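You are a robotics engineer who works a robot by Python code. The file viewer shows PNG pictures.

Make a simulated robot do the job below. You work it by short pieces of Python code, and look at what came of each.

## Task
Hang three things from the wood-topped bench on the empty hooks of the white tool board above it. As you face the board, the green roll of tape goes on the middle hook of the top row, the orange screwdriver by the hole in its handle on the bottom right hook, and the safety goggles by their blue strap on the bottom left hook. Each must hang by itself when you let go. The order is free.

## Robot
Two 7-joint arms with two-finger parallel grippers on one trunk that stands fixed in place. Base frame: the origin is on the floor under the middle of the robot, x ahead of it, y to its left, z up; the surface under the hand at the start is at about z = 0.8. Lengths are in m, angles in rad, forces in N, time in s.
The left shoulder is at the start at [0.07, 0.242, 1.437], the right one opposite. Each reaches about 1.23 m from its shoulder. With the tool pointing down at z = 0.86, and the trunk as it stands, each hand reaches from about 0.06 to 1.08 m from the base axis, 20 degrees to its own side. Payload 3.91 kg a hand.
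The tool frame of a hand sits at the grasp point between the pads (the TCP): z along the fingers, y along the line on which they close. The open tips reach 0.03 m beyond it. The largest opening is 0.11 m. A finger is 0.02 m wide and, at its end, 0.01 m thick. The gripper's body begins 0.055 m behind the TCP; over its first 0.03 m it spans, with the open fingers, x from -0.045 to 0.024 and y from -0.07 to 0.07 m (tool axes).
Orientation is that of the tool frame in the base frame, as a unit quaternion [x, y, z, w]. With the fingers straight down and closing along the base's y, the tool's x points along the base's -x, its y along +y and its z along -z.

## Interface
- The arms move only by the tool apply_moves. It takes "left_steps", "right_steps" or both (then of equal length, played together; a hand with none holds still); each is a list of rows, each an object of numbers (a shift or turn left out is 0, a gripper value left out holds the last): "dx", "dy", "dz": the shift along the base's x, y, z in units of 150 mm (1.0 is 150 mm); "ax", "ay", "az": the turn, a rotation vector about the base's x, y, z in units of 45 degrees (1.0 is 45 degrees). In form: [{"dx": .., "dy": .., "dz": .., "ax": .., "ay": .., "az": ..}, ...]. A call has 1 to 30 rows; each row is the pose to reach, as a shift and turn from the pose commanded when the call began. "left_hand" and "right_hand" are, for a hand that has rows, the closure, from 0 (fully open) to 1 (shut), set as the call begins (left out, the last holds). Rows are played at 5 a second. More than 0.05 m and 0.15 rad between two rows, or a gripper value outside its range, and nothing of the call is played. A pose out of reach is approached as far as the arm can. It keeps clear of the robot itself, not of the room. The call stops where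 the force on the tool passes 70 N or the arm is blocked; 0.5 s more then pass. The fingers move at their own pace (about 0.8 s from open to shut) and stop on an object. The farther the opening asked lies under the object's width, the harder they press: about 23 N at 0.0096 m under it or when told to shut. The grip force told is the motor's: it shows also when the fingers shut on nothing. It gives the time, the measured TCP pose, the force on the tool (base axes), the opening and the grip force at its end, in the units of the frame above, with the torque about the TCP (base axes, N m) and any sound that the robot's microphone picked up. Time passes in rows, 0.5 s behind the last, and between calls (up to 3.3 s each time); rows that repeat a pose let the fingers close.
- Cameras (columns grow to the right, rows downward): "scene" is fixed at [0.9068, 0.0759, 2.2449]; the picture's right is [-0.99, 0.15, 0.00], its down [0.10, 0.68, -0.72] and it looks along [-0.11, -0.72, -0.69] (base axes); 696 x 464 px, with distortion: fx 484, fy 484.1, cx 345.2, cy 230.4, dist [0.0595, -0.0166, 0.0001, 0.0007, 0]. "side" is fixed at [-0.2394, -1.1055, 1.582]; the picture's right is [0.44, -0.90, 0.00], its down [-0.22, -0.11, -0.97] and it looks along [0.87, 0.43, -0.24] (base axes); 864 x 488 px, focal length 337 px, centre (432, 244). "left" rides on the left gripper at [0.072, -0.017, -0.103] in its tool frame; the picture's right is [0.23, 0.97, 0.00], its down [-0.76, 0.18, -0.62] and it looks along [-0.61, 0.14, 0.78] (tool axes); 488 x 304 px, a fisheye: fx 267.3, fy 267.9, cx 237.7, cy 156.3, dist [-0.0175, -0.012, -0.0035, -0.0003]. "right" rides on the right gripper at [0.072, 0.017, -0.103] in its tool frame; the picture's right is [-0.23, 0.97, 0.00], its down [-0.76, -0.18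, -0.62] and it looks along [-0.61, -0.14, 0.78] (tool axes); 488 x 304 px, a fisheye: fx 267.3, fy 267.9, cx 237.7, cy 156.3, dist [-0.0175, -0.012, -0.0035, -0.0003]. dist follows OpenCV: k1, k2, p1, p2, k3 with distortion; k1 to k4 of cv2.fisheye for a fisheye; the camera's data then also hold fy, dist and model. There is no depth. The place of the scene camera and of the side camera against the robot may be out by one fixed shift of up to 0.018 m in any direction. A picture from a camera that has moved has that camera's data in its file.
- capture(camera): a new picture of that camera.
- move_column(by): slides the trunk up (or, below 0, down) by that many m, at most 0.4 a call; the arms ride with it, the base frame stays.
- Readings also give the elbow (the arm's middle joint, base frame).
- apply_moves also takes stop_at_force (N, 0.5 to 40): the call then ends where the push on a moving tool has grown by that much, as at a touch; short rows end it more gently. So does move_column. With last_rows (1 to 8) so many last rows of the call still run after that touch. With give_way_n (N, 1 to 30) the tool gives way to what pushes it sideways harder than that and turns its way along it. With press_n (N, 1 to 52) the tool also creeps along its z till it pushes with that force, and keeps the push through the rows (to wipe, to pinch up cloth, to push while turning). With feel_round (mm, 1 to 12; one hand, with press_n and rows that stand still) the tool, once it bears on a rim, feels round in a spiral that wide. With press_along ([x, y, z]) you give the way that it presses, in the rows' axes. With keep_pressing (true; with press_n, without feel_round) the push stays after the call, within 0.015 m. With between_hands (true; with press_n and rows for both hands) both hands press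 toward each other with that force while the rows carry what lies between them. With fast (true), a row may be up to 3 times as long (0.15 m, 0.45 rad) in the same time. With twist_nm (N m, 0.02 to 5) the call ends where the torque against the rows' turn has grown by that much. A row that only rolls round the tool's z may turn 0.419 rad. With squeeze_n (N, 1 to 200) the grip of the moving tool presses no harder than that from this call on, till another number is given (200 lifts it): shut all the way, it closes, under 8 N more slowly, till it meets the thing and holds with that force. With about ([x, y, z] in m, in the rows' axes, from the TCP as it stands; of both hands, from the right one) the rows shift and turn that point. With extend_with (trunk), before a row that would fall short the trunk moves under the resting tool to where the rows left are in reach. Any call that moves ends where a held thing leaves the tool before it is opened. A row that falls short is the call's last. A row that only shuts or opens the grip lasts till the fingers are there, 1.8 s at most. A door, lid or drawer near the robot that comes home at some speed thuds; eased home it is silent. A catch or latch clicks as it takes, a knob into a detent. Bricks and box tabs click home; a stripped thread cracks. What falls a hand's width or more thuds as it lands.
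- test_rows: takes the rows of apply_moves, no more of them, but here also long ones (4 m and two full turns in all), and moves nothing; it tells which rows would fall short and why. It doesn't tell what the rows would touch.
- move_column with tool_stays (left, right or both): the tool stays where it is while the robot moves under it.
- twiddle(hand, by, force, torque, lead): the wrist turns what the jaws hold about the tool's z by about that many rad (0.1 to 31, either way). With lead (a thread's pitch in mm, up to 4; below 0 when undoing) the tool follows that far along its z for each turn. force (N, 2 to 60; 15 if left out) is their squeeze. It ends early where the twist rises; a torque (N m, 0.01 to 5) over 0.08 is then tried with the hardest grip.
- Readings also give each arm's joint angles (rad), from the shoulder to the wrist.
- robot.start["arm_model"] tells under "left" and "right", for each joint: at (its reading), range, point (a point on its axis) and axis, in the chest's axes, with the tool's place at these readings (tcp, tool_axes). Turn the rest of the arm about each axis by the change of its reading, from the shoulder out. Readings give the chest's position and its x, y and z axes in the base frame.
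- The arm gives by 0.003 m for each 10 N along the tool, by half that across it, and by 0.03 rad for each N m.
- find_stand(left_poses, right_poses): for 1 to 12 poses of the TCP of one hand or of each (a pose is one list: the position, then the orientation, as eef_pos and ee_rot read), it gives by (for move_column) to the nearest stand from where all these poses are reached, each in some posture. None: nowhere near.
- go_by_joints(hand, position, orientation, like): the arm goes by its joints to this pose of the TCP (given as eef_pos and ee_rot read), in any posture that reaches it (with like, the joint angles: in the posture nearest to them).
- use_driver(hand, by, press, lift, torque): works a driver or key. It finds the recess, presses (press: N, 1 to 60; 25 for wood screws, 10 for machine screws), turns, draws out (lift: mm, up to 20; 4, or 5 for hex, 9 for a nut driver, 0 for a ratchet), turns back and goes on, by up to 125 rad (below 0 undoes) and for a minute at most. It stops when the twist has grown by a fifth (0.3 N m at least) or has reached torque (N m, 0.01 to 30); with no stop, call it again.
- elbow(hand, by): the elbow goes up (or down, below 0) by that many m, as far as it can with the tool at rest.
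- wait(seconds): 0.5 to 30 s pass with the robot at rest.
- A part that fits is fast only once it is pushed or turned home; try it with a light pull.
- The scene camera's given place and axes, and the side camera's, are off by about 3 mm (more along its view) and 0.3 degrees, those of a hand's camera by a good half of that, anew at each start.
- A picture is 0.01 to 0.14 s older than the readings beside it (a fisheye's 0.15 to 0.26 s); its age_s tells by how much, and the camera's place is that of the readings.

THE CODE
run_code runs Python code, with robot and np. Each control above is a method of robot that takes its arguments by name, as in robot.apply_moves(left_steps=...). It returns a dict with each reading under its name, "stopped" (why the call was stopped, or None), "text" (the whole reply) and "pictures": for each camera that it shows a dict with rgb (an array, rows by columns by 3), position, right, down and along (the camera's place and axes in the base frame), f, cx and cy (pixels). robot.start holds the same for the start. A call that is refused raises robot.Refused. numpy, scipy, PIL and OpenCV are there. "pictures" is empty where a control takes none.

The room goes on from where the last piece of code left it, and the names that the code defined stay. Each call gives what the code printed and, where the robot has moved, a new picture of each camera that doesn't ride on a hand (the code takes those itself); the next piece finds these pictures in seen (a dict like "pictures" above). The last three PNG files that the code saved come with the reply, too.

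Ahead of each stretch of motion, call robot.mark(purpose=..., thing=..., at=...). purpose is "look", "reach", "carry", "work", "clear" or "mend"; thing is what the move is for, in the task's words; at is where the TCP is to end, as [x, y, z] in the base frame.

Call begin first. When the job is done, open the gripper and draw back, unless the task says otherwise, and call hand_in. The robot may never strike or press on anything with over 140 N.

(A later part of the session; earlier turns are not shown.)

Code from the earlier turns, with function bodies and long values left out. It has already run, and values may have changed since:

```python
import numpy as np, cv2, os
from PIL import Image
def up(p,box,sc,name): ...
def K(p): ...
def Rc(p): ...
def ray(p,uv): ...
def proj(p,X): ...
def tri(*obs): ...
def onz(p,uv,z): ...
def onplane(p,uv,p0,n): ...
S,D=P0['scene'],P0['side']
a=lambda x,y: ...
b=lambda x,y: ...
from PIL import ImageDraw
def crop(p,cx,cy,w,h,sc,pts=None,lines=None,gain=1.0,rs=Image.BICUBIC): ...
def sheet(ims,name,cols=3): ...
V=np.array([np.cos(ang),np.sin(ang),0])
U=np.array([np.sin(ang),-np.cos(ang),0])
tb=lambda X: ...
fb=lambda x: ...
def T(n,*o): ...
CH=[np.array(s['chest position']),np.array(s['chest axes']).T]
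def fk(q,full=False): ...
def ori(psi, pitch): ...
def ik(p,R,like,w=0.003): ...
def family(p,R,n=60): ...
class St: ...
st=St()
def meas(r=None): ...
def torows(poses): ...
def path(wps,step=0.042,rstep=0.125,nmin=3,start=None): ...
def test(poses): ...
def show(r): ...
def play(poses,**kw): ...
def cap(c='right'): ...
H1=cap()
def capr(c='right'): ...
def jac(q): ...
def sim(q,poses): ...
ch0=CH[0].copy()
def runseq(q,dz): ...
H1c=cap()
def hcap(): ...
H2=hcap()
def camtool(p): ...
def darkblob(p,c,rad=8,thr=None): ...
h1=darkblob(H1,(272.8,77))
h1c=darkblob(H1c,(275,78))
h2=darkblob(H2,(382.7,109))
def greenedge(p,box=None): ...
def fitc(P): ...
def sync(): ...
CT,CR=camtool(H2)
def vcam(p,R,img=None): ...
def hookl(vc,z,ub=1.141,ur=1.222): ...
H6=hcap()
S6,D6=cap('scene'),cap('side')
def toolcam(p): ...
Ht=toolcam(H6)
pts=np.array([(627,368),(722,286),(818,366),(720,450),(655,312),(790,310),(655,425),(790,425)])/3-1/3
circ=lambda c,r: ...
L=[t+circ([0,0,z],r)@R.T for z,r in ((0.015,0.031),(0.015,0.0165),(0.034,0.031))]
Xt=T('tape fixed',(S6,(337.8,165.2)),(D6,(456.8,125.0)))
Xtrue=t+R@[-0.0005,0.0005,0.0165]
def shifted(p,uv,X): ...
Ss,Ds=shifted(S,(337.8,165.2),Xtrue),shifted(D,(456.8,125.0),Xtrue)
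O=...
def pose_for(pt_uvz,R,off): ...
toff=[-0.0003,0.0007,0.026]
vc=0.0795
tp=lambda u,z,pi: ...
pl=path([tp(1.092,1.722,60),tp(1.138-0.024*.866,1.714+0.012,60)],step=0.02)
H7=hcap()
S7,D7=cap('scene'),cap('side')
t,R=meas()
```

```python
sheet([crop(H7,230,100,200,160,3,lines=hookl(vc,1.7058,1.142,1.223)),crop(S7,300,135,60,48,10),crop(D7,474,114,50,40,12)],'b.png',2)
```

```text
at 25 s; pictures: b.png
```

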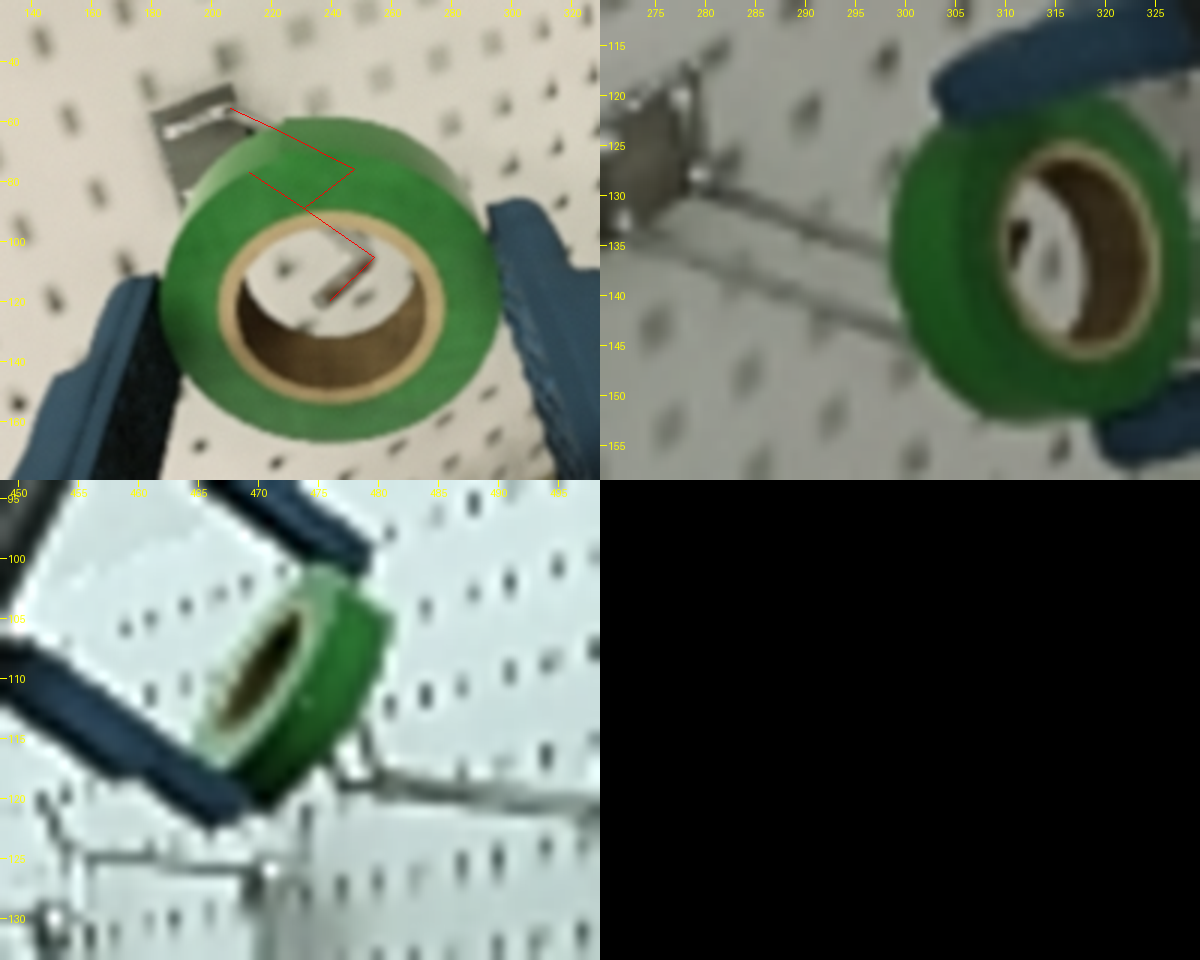

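```python
st.p=(st.p+meas()[0])/2
pl=path([tp(1.138,1.7135,61),tp(1.152,1.7055,72),tp(1.172,1.701,81),tp(1.182,1.696,83)],step=0.005,rstep=0.05)
r=play(pl,stop_at_force=5)
H8=hcap();S8,D8=cap('scene'),cap('side')
sheet([crop(H8,230,120,240,192,3,lines=hookl(vc,1.7058,1.142,1.223)),crop(S8,295,135,72,57,10),crop(D8,484,120,60,48,12),crop(H8,230,120,240,192,3)],'a.png',2)
t,R=meas();print(tb(t+R@toff))
```

```text
t 29.4 stopped None uvz [1.1548 0.0799 1.6995] err mm [-1.5  0.7 -0.4] rot err [-0.0023 -0.0062 -0.0008]
  F [-0.21 -0.49 -0.6 ] T [-0.007 -0.021  0.01 ] w 0.061 g 23.0 q [-0.342, 2.344, 0.37, 1.318, 0.942, -0.871, -0.22] elbow [ 0.6  -0.28  1.66] chest [0.012, -0.0061, 1.3058]
  > right joints allow a turn about the tool's z of: [3.491, -2.967]
[1.1805 0.0801 1.6958]
at 29 s; pictures: scene, side, a.png
```

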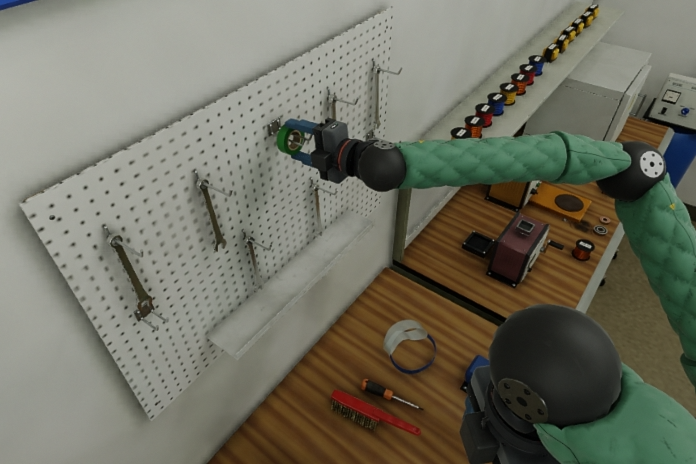

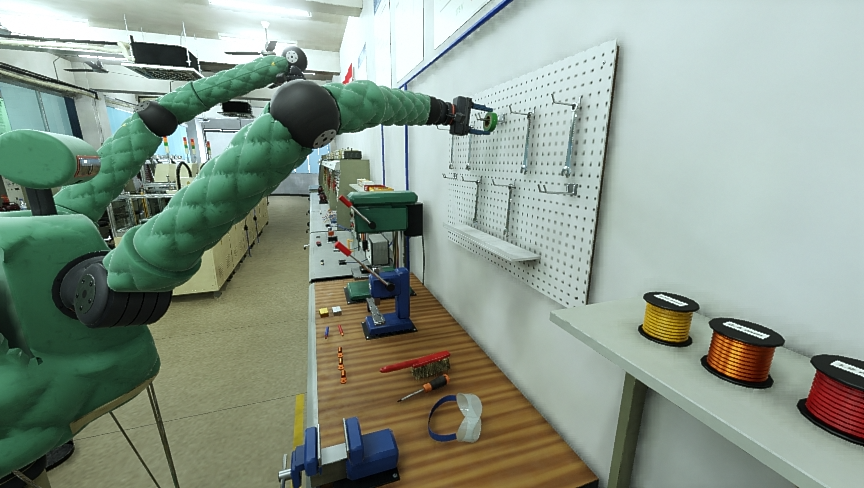

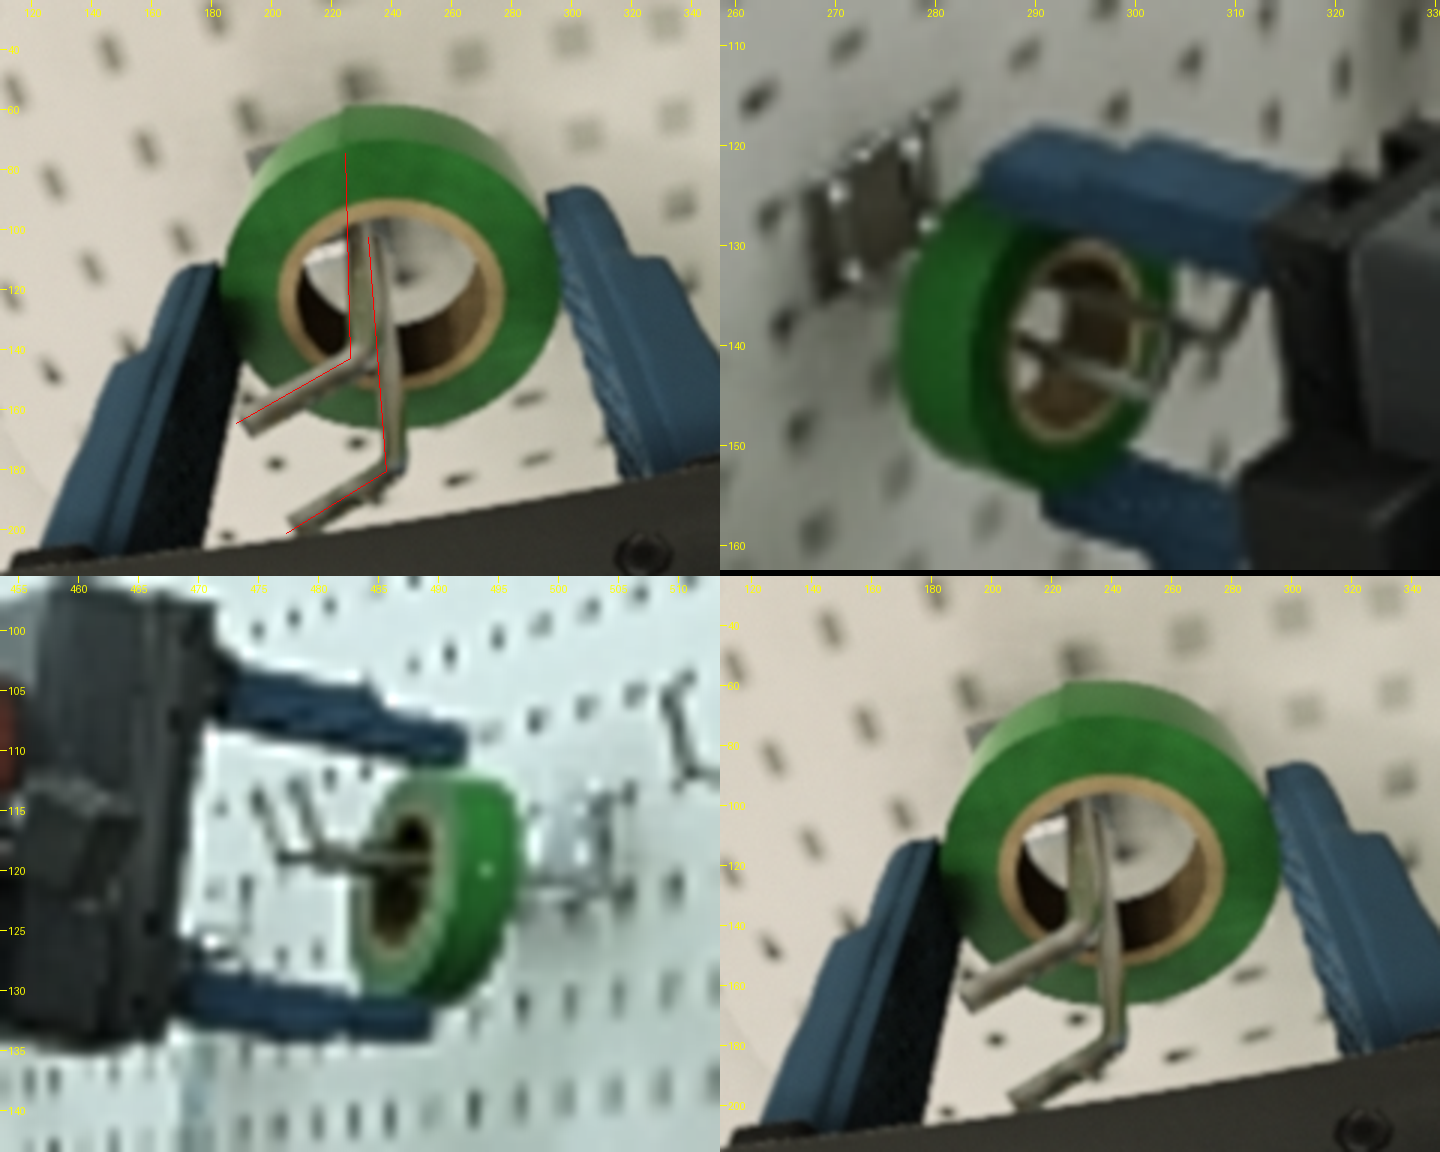

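```python
back=(fb([1.05,0.075,1.705]),ori(270,80))
robot.mark(purpose='clear',thing='green roll of tape',at=[float(x) for x in back[0]])
low=(st.p+[0,0,-0.002],st.R)
pl=[low,low,low]+path([(fb([1.11,0.0795,1.704]),st.R),back],step=0.03,start=low)
r=play(pl,right_hand=0.15)
H9=hcap();S9,D9=cap('scene'),cap('side')
sheet([crop(H9,230,96,240,192,3),crop(S9,295,135,72,57,10),crop(D9,484,120,60,48,12)],'a.png',2)
pre=(fb([0.966,0.003,0.90]),ori(373.5,0))
pl=path([(fb([0.96,0.05,1.55]),ori(295,58)),(fb([0.95,0.015,1.15]),ori(350,14)),pre],rstep=0.14)
test(pl+[(fb([0.968,0.003,0.835]),ori(373.5,0))])
```

```text
t 31.6 stopped None uvz [1.0495 0.0757 1.7063] err mm [-0.5  0.7  1.3] rot err [-0.0031 -0.0058  0.0028]
  F [-0.14 -0.14 -0.4 ] T [-0.028 -0.028  0.02 ] w 0.094 g 0.1 q [-0.159, 2.32, 0.344, 1.566, 0.984, -1.037, -0.213] elbow [ 0.56 -0.33  1.67] chest [0.01, -0.0058, 1.3048]
  > right joints allow a turn about the tool's z of: [3.491, -2.967]
23 rows: every row is in reach
at 32 s; pictures: scene, side, a.png
```

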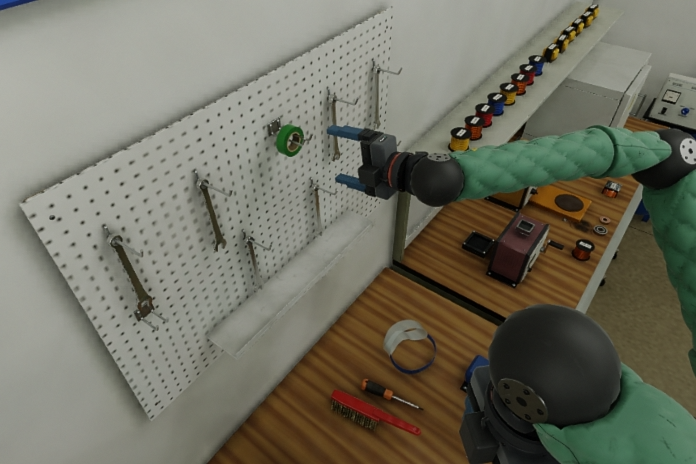

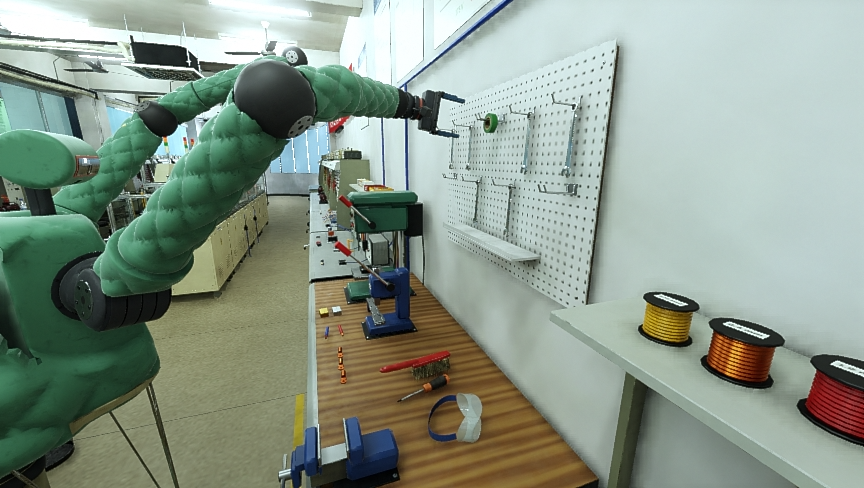

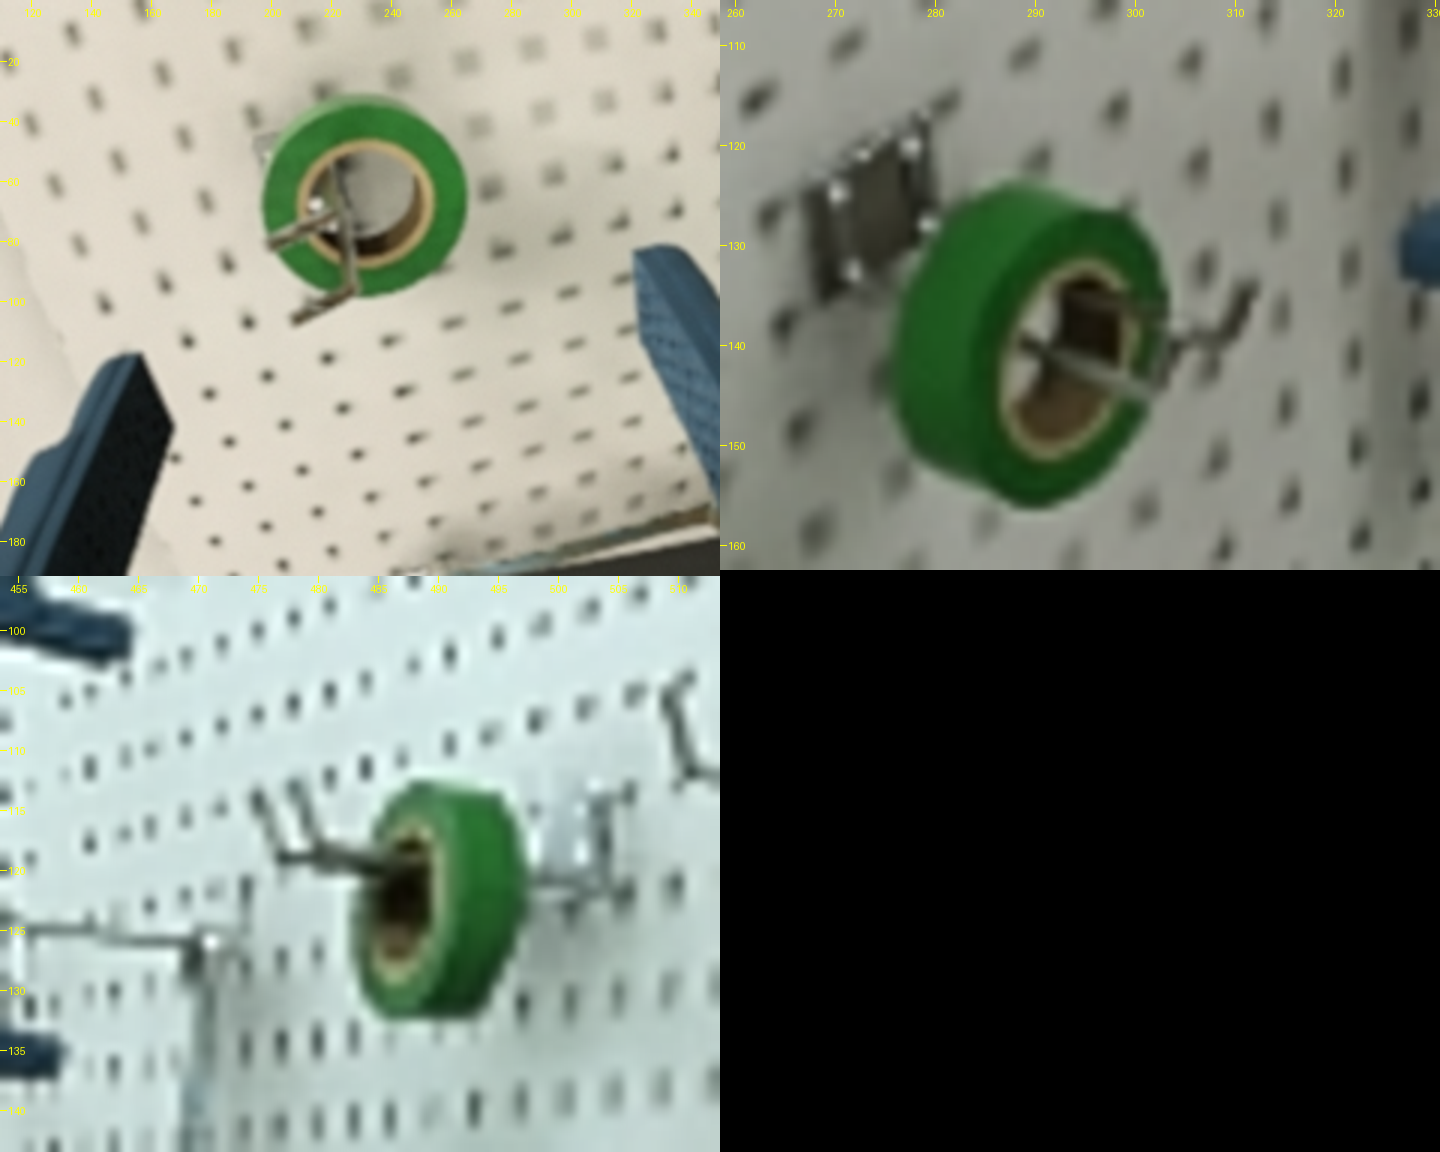

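```python
robot.mark(purpose='reach',thing='orange screwdriver',at=[float(x) for x in fb([0.968,0.003,0.837])])
r=robot.move_column(by=-0.07); st.r=r; sync(); show(r)
pre=(fb([0.966,0.003,0.895]),ori(373.5,0))
pl=path([(fb([0.96,0.05,1.49]),ori(295,58)),(fb([0.95,0.015,1.13]),ori(350,14)),pre],rstep=0.14)
tr=robot.test_rows(right_steps=torows(pl+[(fb([0.968,0.003,0.82]),ori(373.5,0))]));print(tr['text'])
if 'every row' in tr['text']:
    r=play(pl,right_hand=0.42)
    H10=hcap();crop(H10,244,152,488,304,3).save('a.png')
```

```text
t 33.0 stopped None uvz [1.048  0.0762 1.6377] err mm [0. 0. 0.] rot err [0. 0. 0.]
  F [ 0.56 -0.29  0.2 ] T [-0.021 -0.007 -0.01 ] w 0.094 g 0.1 q [-0.157, 2.321, 0.339, 1.566, 0.988, -1.033, -0.211] elbow [ 0.56 -0.33  1.61] chest [0.0102, -0.0041, 1.2364]
every row is in reach
t 38.2 stopped None uvz [0.9663 0.0041 0.8922] err mm [ 0.3  1.1 -2.8] rot err [ 0.0035  0.0019 -0.0066]
  F [-0.   -0.28  0.1 ] T [-0.014 -0.014 -0.03 ] w 0.0639 g 0.1 q [-0.827, 1.991, 0.276, 1.653, 1.85, -0.965, -2.365] elbow [ 0.7  -0.33  1.36] chest [0.0108, -0.0058, 1.2357]
  > right joints allow a turn about the tool's z of: [5.934, -0.524]
at 38 s; pictures: scene, side, a.png
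```

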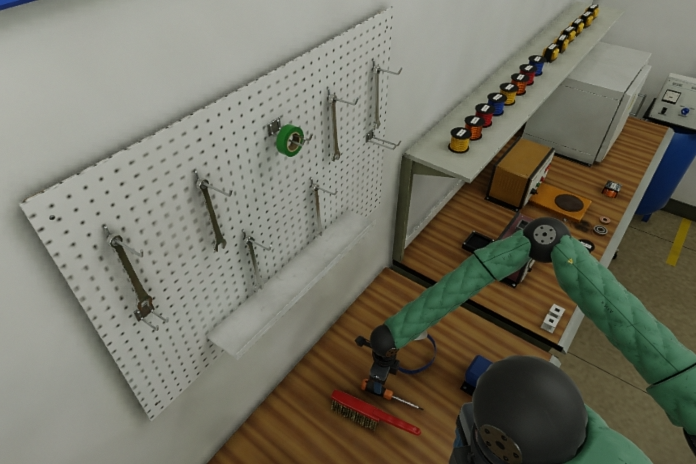

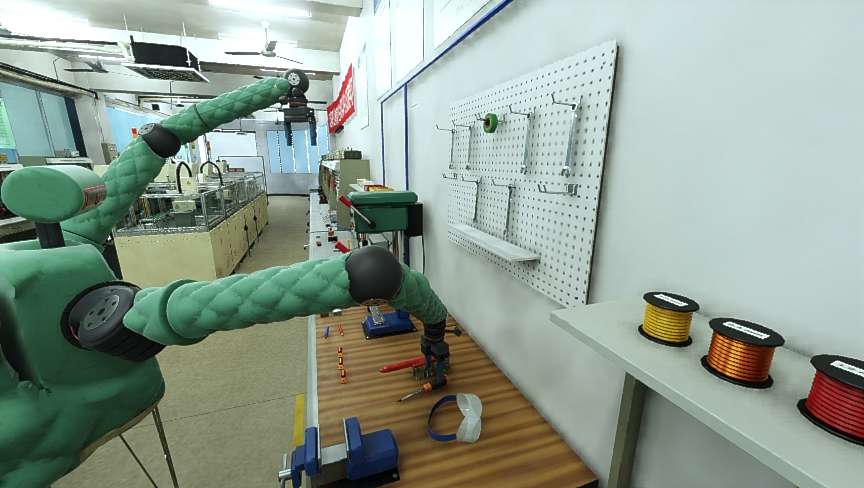

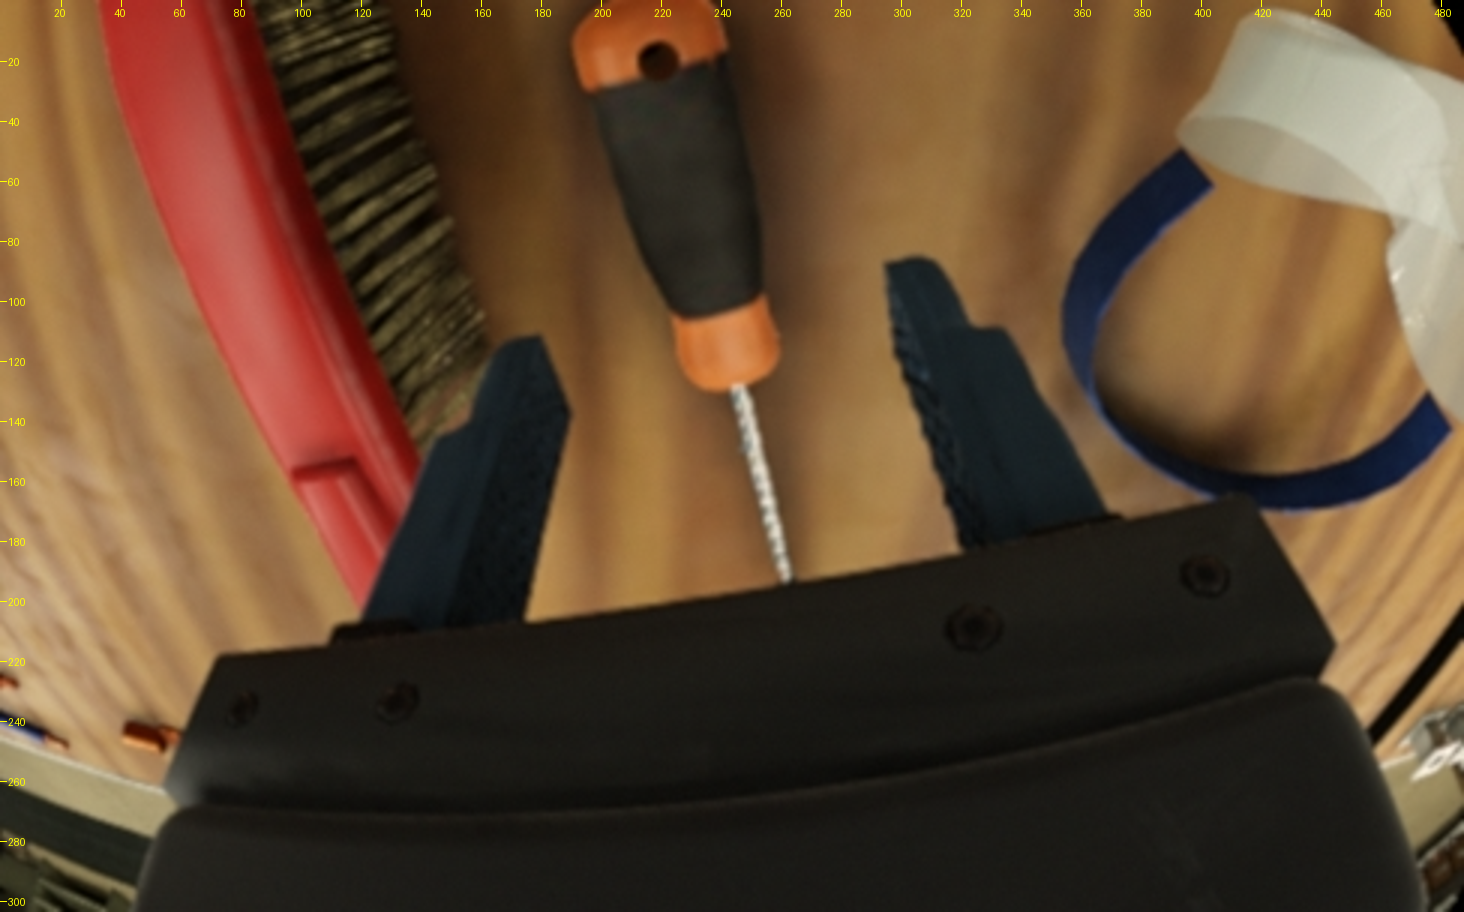

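```python
def avgcap(c='right',n=5):
    ps=[cap(c) for i in range(n)];p=dict(ps[-1]);p['rgb']=np.mean([x['rgb'].astype(float) for x in ps],0);p['tcp']=meas();return p
H10=avgcap()
def rectify(p,o,ex,ey,w,h,res,gain=1):
    xs=(np.arange(w)-w/2)*res;ys=(np.arange(h)-h/2)*res
    X=np.array(o)+xs[None,:,None]*np.array(ex)+ys[:,None,None]*np.array(ey)
    uv=proj(p,X.reshape(-1,3)).reshape(h,w,2).astype(np.float32)
    im=Image.fromarray(np.clip(cv2.remap(p['rgb'].astype(np.float32),uv[...,0],uv[...,1],cv2.INTER_CUBIC)*gain,0,255).astype(np.uint8))
    d=ImageDraw.Draw(im);stp=0.005 if res<=0.00015 else (0.01 if res<0.0004 else 0.02)
    for k in range(-40,41):
        x=w/2+k*stp/res;y=h/2+k*stp/res
        d.line([x,0,x,8],fill='cyan');d.text((x-6,9),'%d'%round(k*stp*1000),fill='cyan');d.line([0,y,8,y],fill='cyan');d.text((10,y-5),'%d'%round(k*stp*1000),fill='cyan')
        for j in range(-40,41): d.point((x,h/2+j*stp/res),fill='cyan')
    return im
h10=darkblob(H10,(218.5,20),11);print(h10)
Xh=T('hole',(H1,h1[0]),(H1c,h1c[0]),(H2,h2[0]),(H10,h10[0]))
Rg=ori(373.5,0)
sheet([rectify(H10,fb([0.968,0.003,0.821]),Rg[:,1],-Rg[:,0],400,1000,0.00015,1.4),rectify(H10,Xh,Rg[:,1],-Rg[:,0],500,500,0.00008,2.5),rectify(H1c,fb([0.968,0.003,0.821]),Rg[:,1],-Rg[:,0],400,1000,0.00015,1.4)],'a.png',3)
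print((Xh-fb([0.968,0.003,0.821]))@Rg)
for q,z in (((245.3,128.5),0.816),((261.5,191),0.812)): print((onz(H10,q,z)-fb([0.968,0.003,0.821]))@Rg)
T('neck',(H1,(349.5,42.7)),(H2,(456,69)))
print((onz(H1,(417,19),0.808)-fb([0.968,0.003,0.821]))@Rg)
```

```text
(array([217.7143,  18.2143]), np.float64(7.312732791431452))
hole base [ 0.73   -0.7024  0.8368] uvz [1.013  0.0142 0.8368] [0.0004 0.0015 0.0013 0.003 ]
[ 0.0464 -0.0004 -0.0158]
[-0.0434 -0.004   0.005 ]
[-0.1213 -0.0043  0.009 ]
neck base [ 0.6556 -0.6574  0.826 ] uvz [ 0.9284 -0.0061  0.826 ] [0.0013 0.0013]
[-0.1408 -0.0079  0.013 ]
at 38 s; pictures: a.png
```

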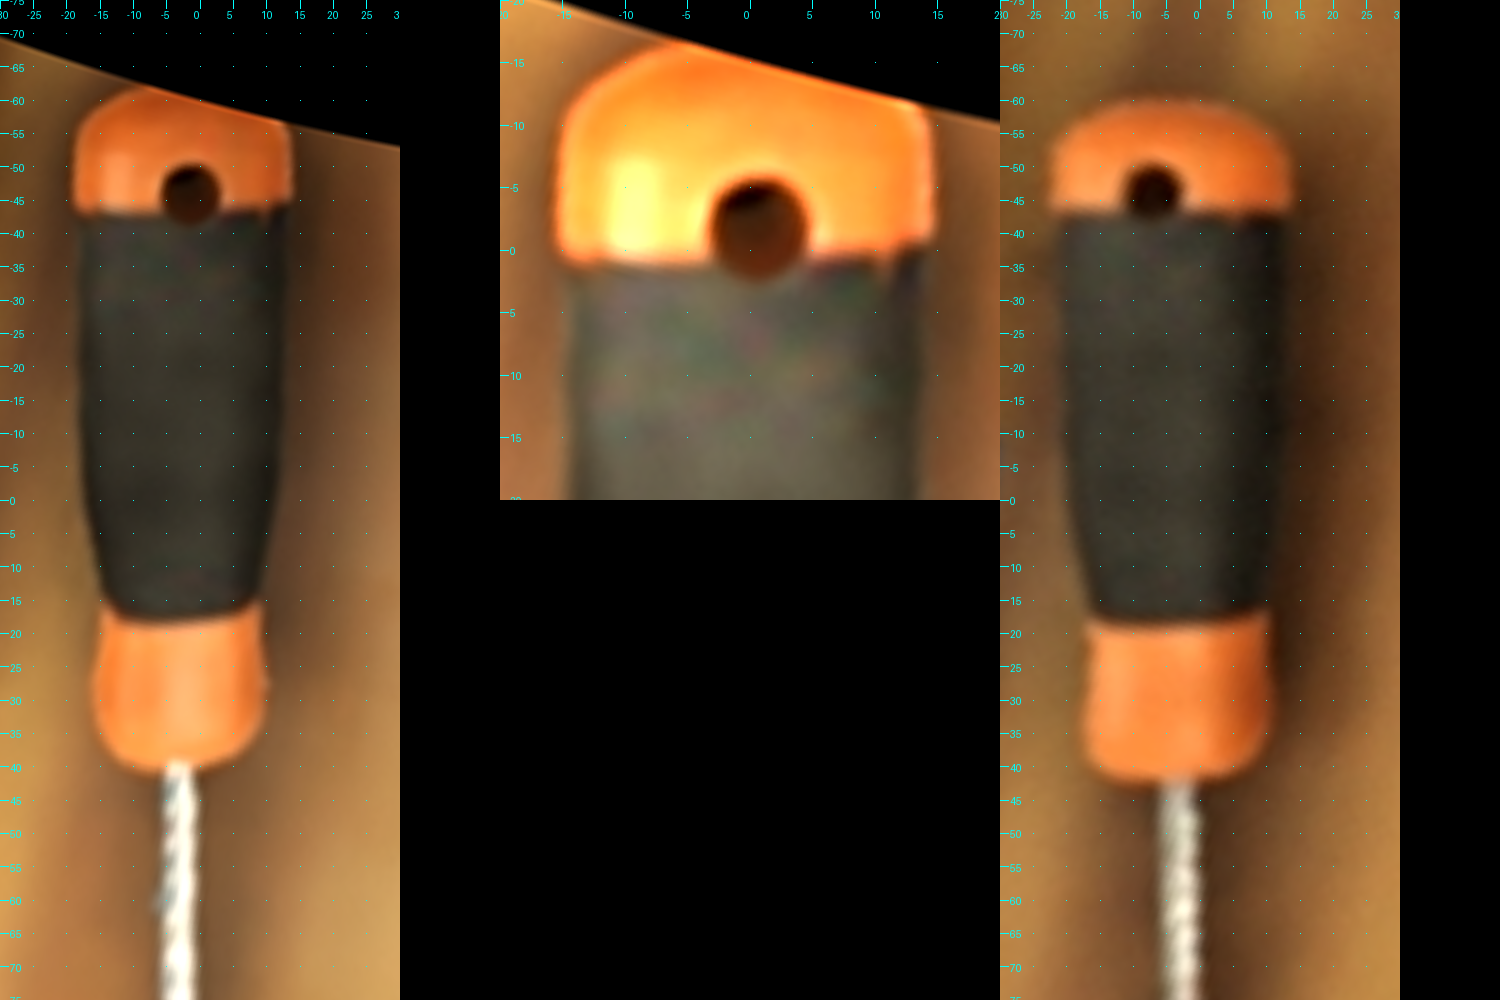

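```python
st.p=(st.p+meas()[0])/2
G=fb([0.968,0.003,0.839])+Rg@[0.004,-0.0037,0]
r=play(path([(G+[0,0,0.025],Rg),(G,Rg)],step=0.02))
r=play([(st.p,st.R)],right_hand=1.0)
H11=avgcap();crop(H11,244,152,488,304,2,gain=1.3).save('a.png')
Ht=toolcam(H11)
sheet([rectify(Ht,[0.02,0,0.018],[0,1,0],[-1,0,0],400,700,0.00015,1.4),rectify(Ht,[0.043,0,0.002],[0,1,0],[-1,0,0],500,500,0.00008,2.5)],'b.png',3)
```

```text
t 39.6 stopped None uvz [0.9727 0.0049 0.8402] err mm [ 1.7 -2.6  1.2] rot err [ 0.0035  0.0019 -0.0066]
  F [ 0.14 -0.28  0.1 ] T [-0.028 -0.014  0.   ] w 0.0639 g 0.1 q [-0.967, 2.021, 0.316, 1.602, 1.866, -0.878, -2.377] elbow [ 0.72 -0.31  1.34] chest [0.011, -0.0057, 1.2357]
  > right joints allow a turn about the tool's z of: [5.934, -0.524]
t 40.7 stopped None uvz [0.9733 0.0051 0.8397] err mm [ 2.3 -2.4  0.7] rot err [ 0.0045  0.0002 -0.0066]
  F [-0.77  0.92  0.  ] T [ 0.014 -0.014 -0.02 ] w 0.0328 g 22.6 q [-0.969, 2.023, 0.316, 1.602, 1.864, -0.876, -2.377] elbow [ 0.72 -0.31  1.35] chest [0.0109, -0.0056, 1.2357]
  > right_mean force: [0.1, 0.38, 0.15]
  > right joints allow a turn about the tool's z of: [5.934, -0.524]
at 41 s; pictures: scene, side, a.png, b.png
```

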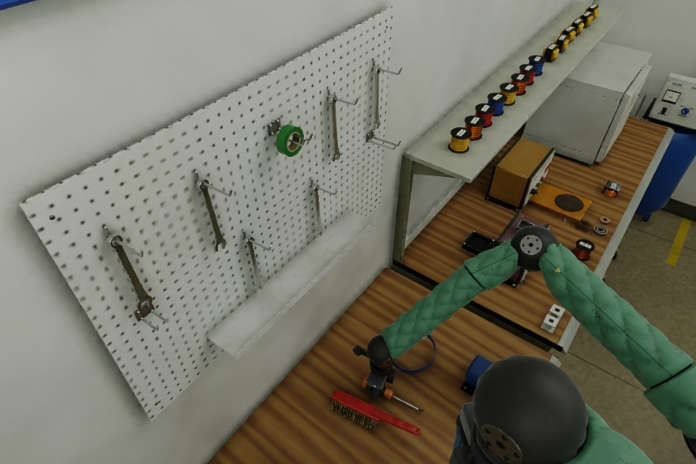

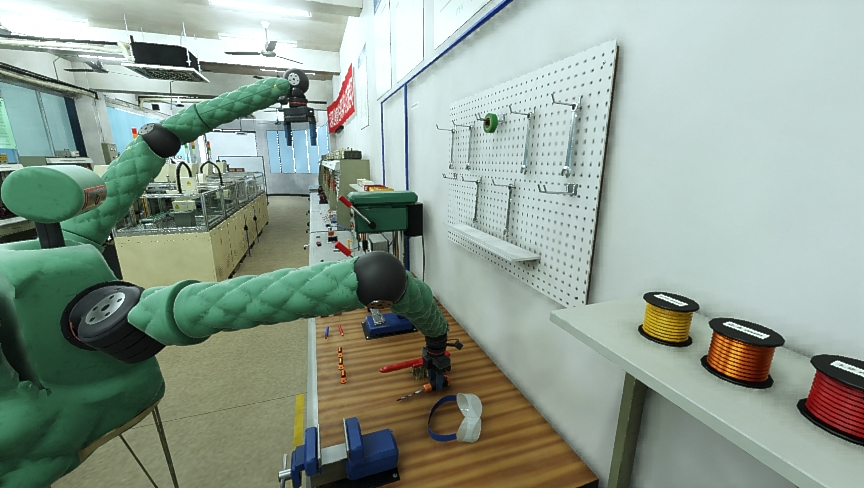

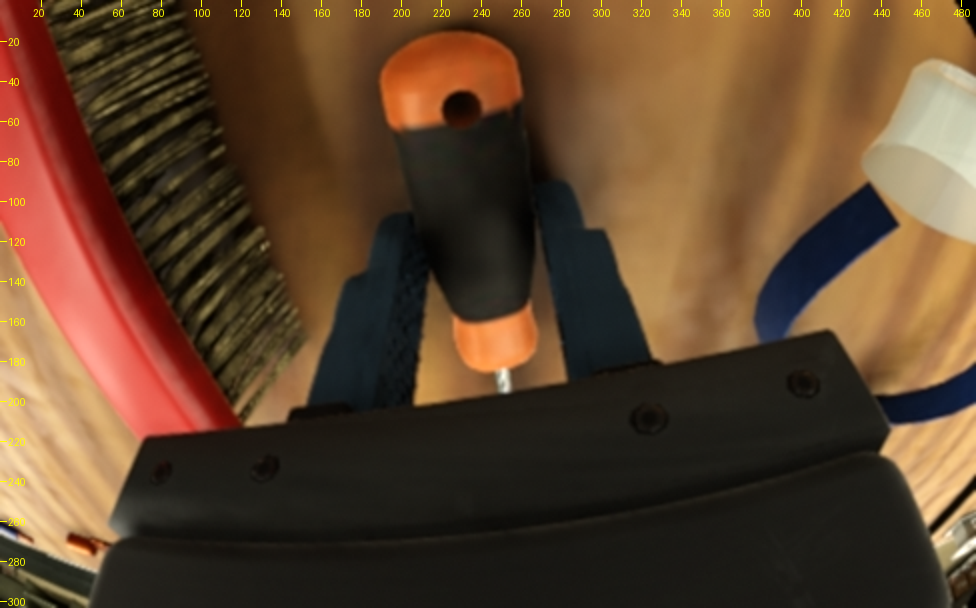

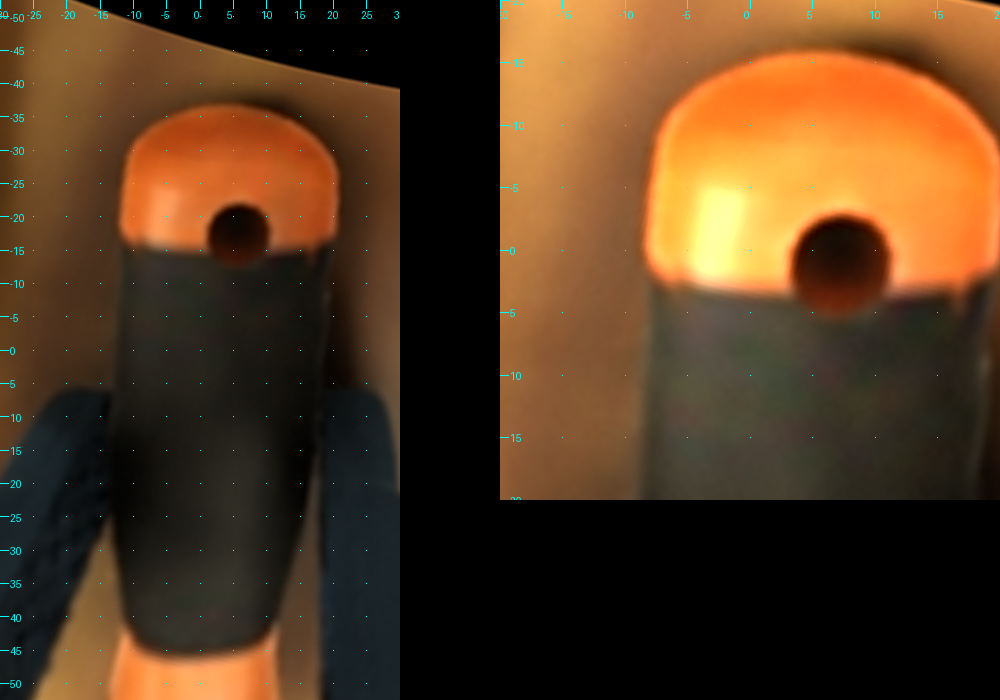

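```python
def frame(ex,ez):
    ex=np.array(ex,float);ex/=np.linalg.norm(ex);ez=np.array(ez,float);ez-=ex*(ez@ex);ez/=np.linalg.norm(ez);return np.array([ex,np.cross(ez,ex),ez]).T
Rs=frame([0.998,0.05,-0.04],[0,-0.22,0.975]);near=np.array([0.0418,0.0073,0.003]);far=near+0.031*Rs[:,2]
def sp(p,pi,psi=360): return pose_for(p,ori(psi,pi)@Rs.T,far)
LK1=sp([1.10,-0.205,1.565],35)
qn=np.array(st.r['right_joint angles'])
for dz in (-0.2,-0.1,0):
    CH[0]=ch0+[0,0,dz];cur=fk(qn);q=qn;print(dz)
    for w in (LK1,sp([1.134,-0.265,1.52],28),sp([1.142,-0.265,1.5],45),sp([1.19,-0.265,1.5],87)):
        q,mm,jm,em=sim(q,path([w],start=cur));cur=w;print('  ',np.round(q,2),round(mm,2),jm,round(em,3),tb(w[0]))
CH[0]=ch0
pl=path([(st.p+[0,0,0.09],st.R),(fb([0.99,-0.14,1.4]),ori(365,25)),LK1]);test(pl+[sp([1.134,-0.265,1.52],28),sp([1.19,-0.265,1.5],87)])
```

```text
-0.2
   [ 0.02  2.22  0.12  1.29  1.67 -1.51 -2.55] 0.22 1 0.0 [ 1.0459 -0.1989  1.5691]
   [-0.03  2.17  0.1   1.16  1.71 -1.55 -2.7 ] 0.3 7 0.0 [ 1.0808 -0.2589  1.5307]
   [ 0.17  2.08 -0.03  1.39  1.44 -1.32 -2.48] 0.32 7 0.0 [ 1.088  -0.2589  1.4947]
   [ 0.34  1.9  -0.24  1.56  0.51 -0.94 -1.85] 0.49 2 0.0 [ 1.1534 -0.2589  1.4599]
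-0.1
   [ 0.1   2.14 -0.01  1.46  1.59 -1.43 -2.44] 0.22 1 0.0 [ 1.0459 -0.1989  1.5691]
   [ 0.07  2.08 -0.03  1.33  1.64 -1.46 -2.59] 0.41 7 0.0 [ 1.0808 -0.2589  1.5307]
   [ 0.26  2.02 -0.21  1.52  1.35 -1.24 -2.37] 0.43 7 0.0 [ 1.088  -0.2589  1.4947]
   [ 0.44  1.86 -0.46  1.63  0.36 -0.93 -1.68] 0.55 2 0.0 [ 1.1534 -0.2589  1.4599]
0
   [ 0.15  2.08 -0.15  1.59  1.52 -1.33 -2.33] 0.22 1 0.0 [ 1.0459 -0.1989  1.5691]
   [ 0.13  2.02 -0.18  1.45  1.58 -1.36 -2.5 ] 0.49 2 0.0 [ 1.0808 -0.2589  1.5307]
   [ 0.29  2.   -0.38  1.61  1.28 -1.12 -2.24] 0.53 7 0.0 [ 1.088  -0.2589  1.4947]
   [ 0.43  1.83 -0.61  1.66  0.21 -0.94 -1.48] 0.57 2 0.0 [ 1.1534 -0.2589  1.4599]
23 rows: every row is in reach
at 41 s; pictures: scene, side
```

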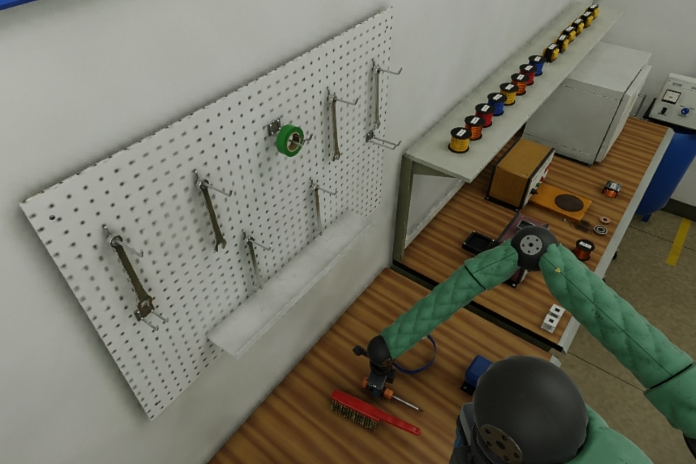

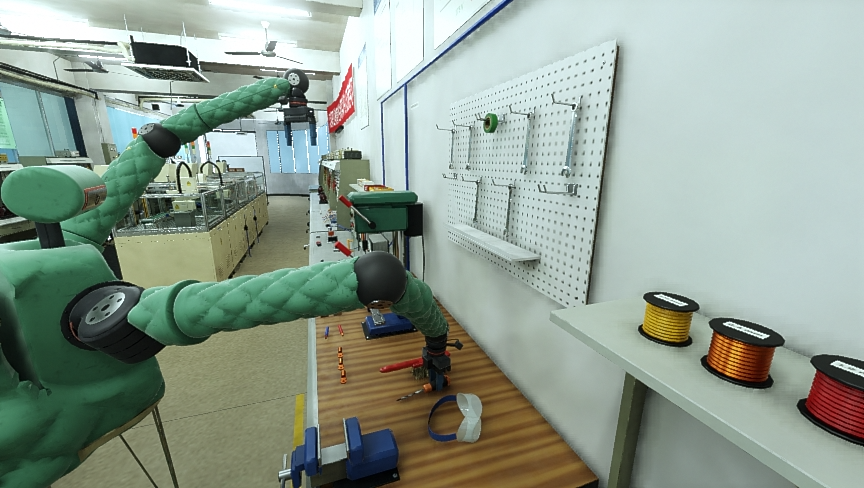

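```python
ims=[]
for p,pi in [([1.10,-0.205,1.565],35),([1.09,-0.21,1.555],42),([1.09,-0.21,1.54],48),([1.115,-0.232,1.545],32),([1.125,-0.24,1.535],30),([1.131,-0.265,1.525],30)]:
    ims.append(crop(vcam(*sp(p,pi),H11),244,152,488,304,1,lines=hookl(-0.276,1.5026,1.142,1.223)))
sheet(ims,'a.png',3)
```

```text
at 41 s; pictures: a.png
```

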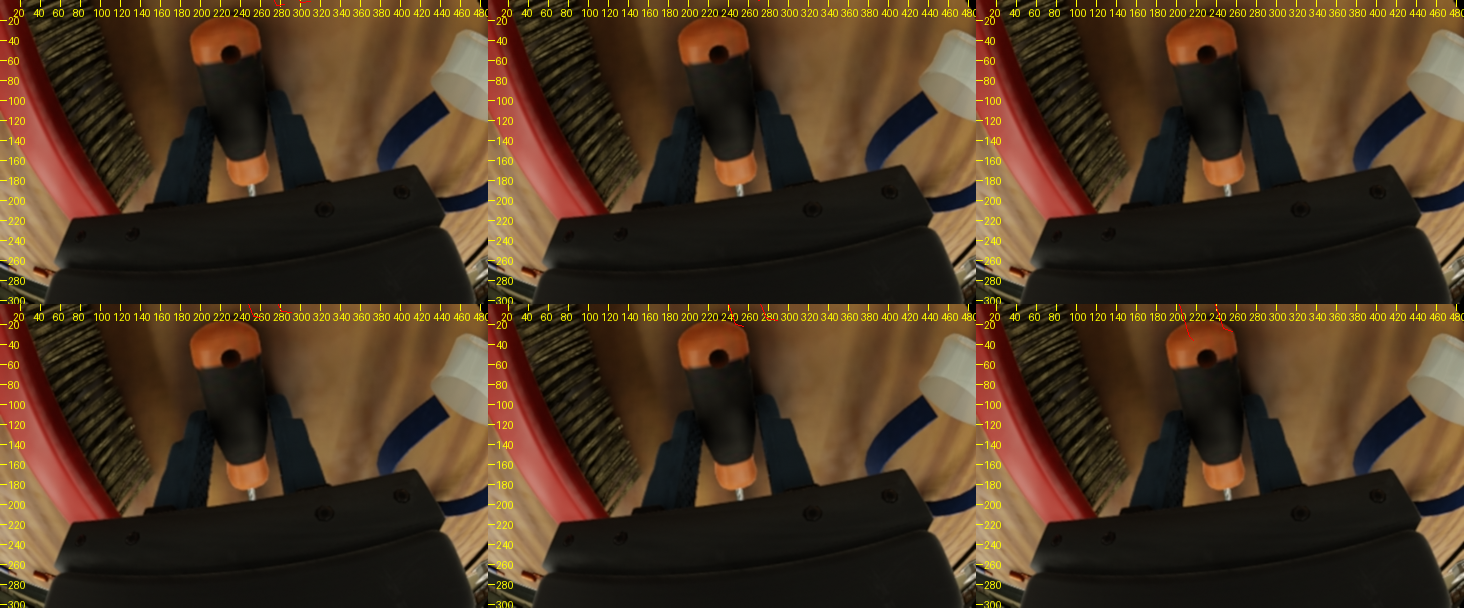

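```python
st.p=(st.p+meas()[0])/2
LK1=sp([1.112,-0.215,1.565],52)
robot.mark(purpose='carry',thing='orange screwdriver',at=[float(x) for x in sp([1.142,-0.265,1.502],40)[0]])
pl=path([(st.p+[0,0,0.09],st.R),(fb([0.985,-0.14,1.42]),ori(365,38)),LK1])
r=play(pl)
H12=avgcap();S12,D12=avgcap('scene'),avgcap('side')
crop(H12,244,152,488,304,3,lines=hookl(-0.276,1.5026,1.142,1.223)).save('a.png')
sheet([crop(S12,410,140,110,90,7),crop(D12,505,172,110,90,7)],'b.png',2)
```

```text
t 46.0 stopped None uvz [ 1.058  -0.2095  1.5546] err mm [-1.  -0.6  1.5] rot err [ 0.0043 -0.0035  0.0024]
  F [ 0.92 -0.5  -0.2 ] T [-0.007 -0.007 -0.02 ] w 0.0328 g 22.3 q [0.202, 2.155, 0.012, 1.487, 1.396, -1.312, -2.363] elbow [ 0.52 -0.46  1.54] chest [0.0083, -0.0049, 1.2363]
  > right joints allow a turn about the tool's z of: [5.411, -0.524]
at 46 s; pictures: scene, side, a.png, b.png
```

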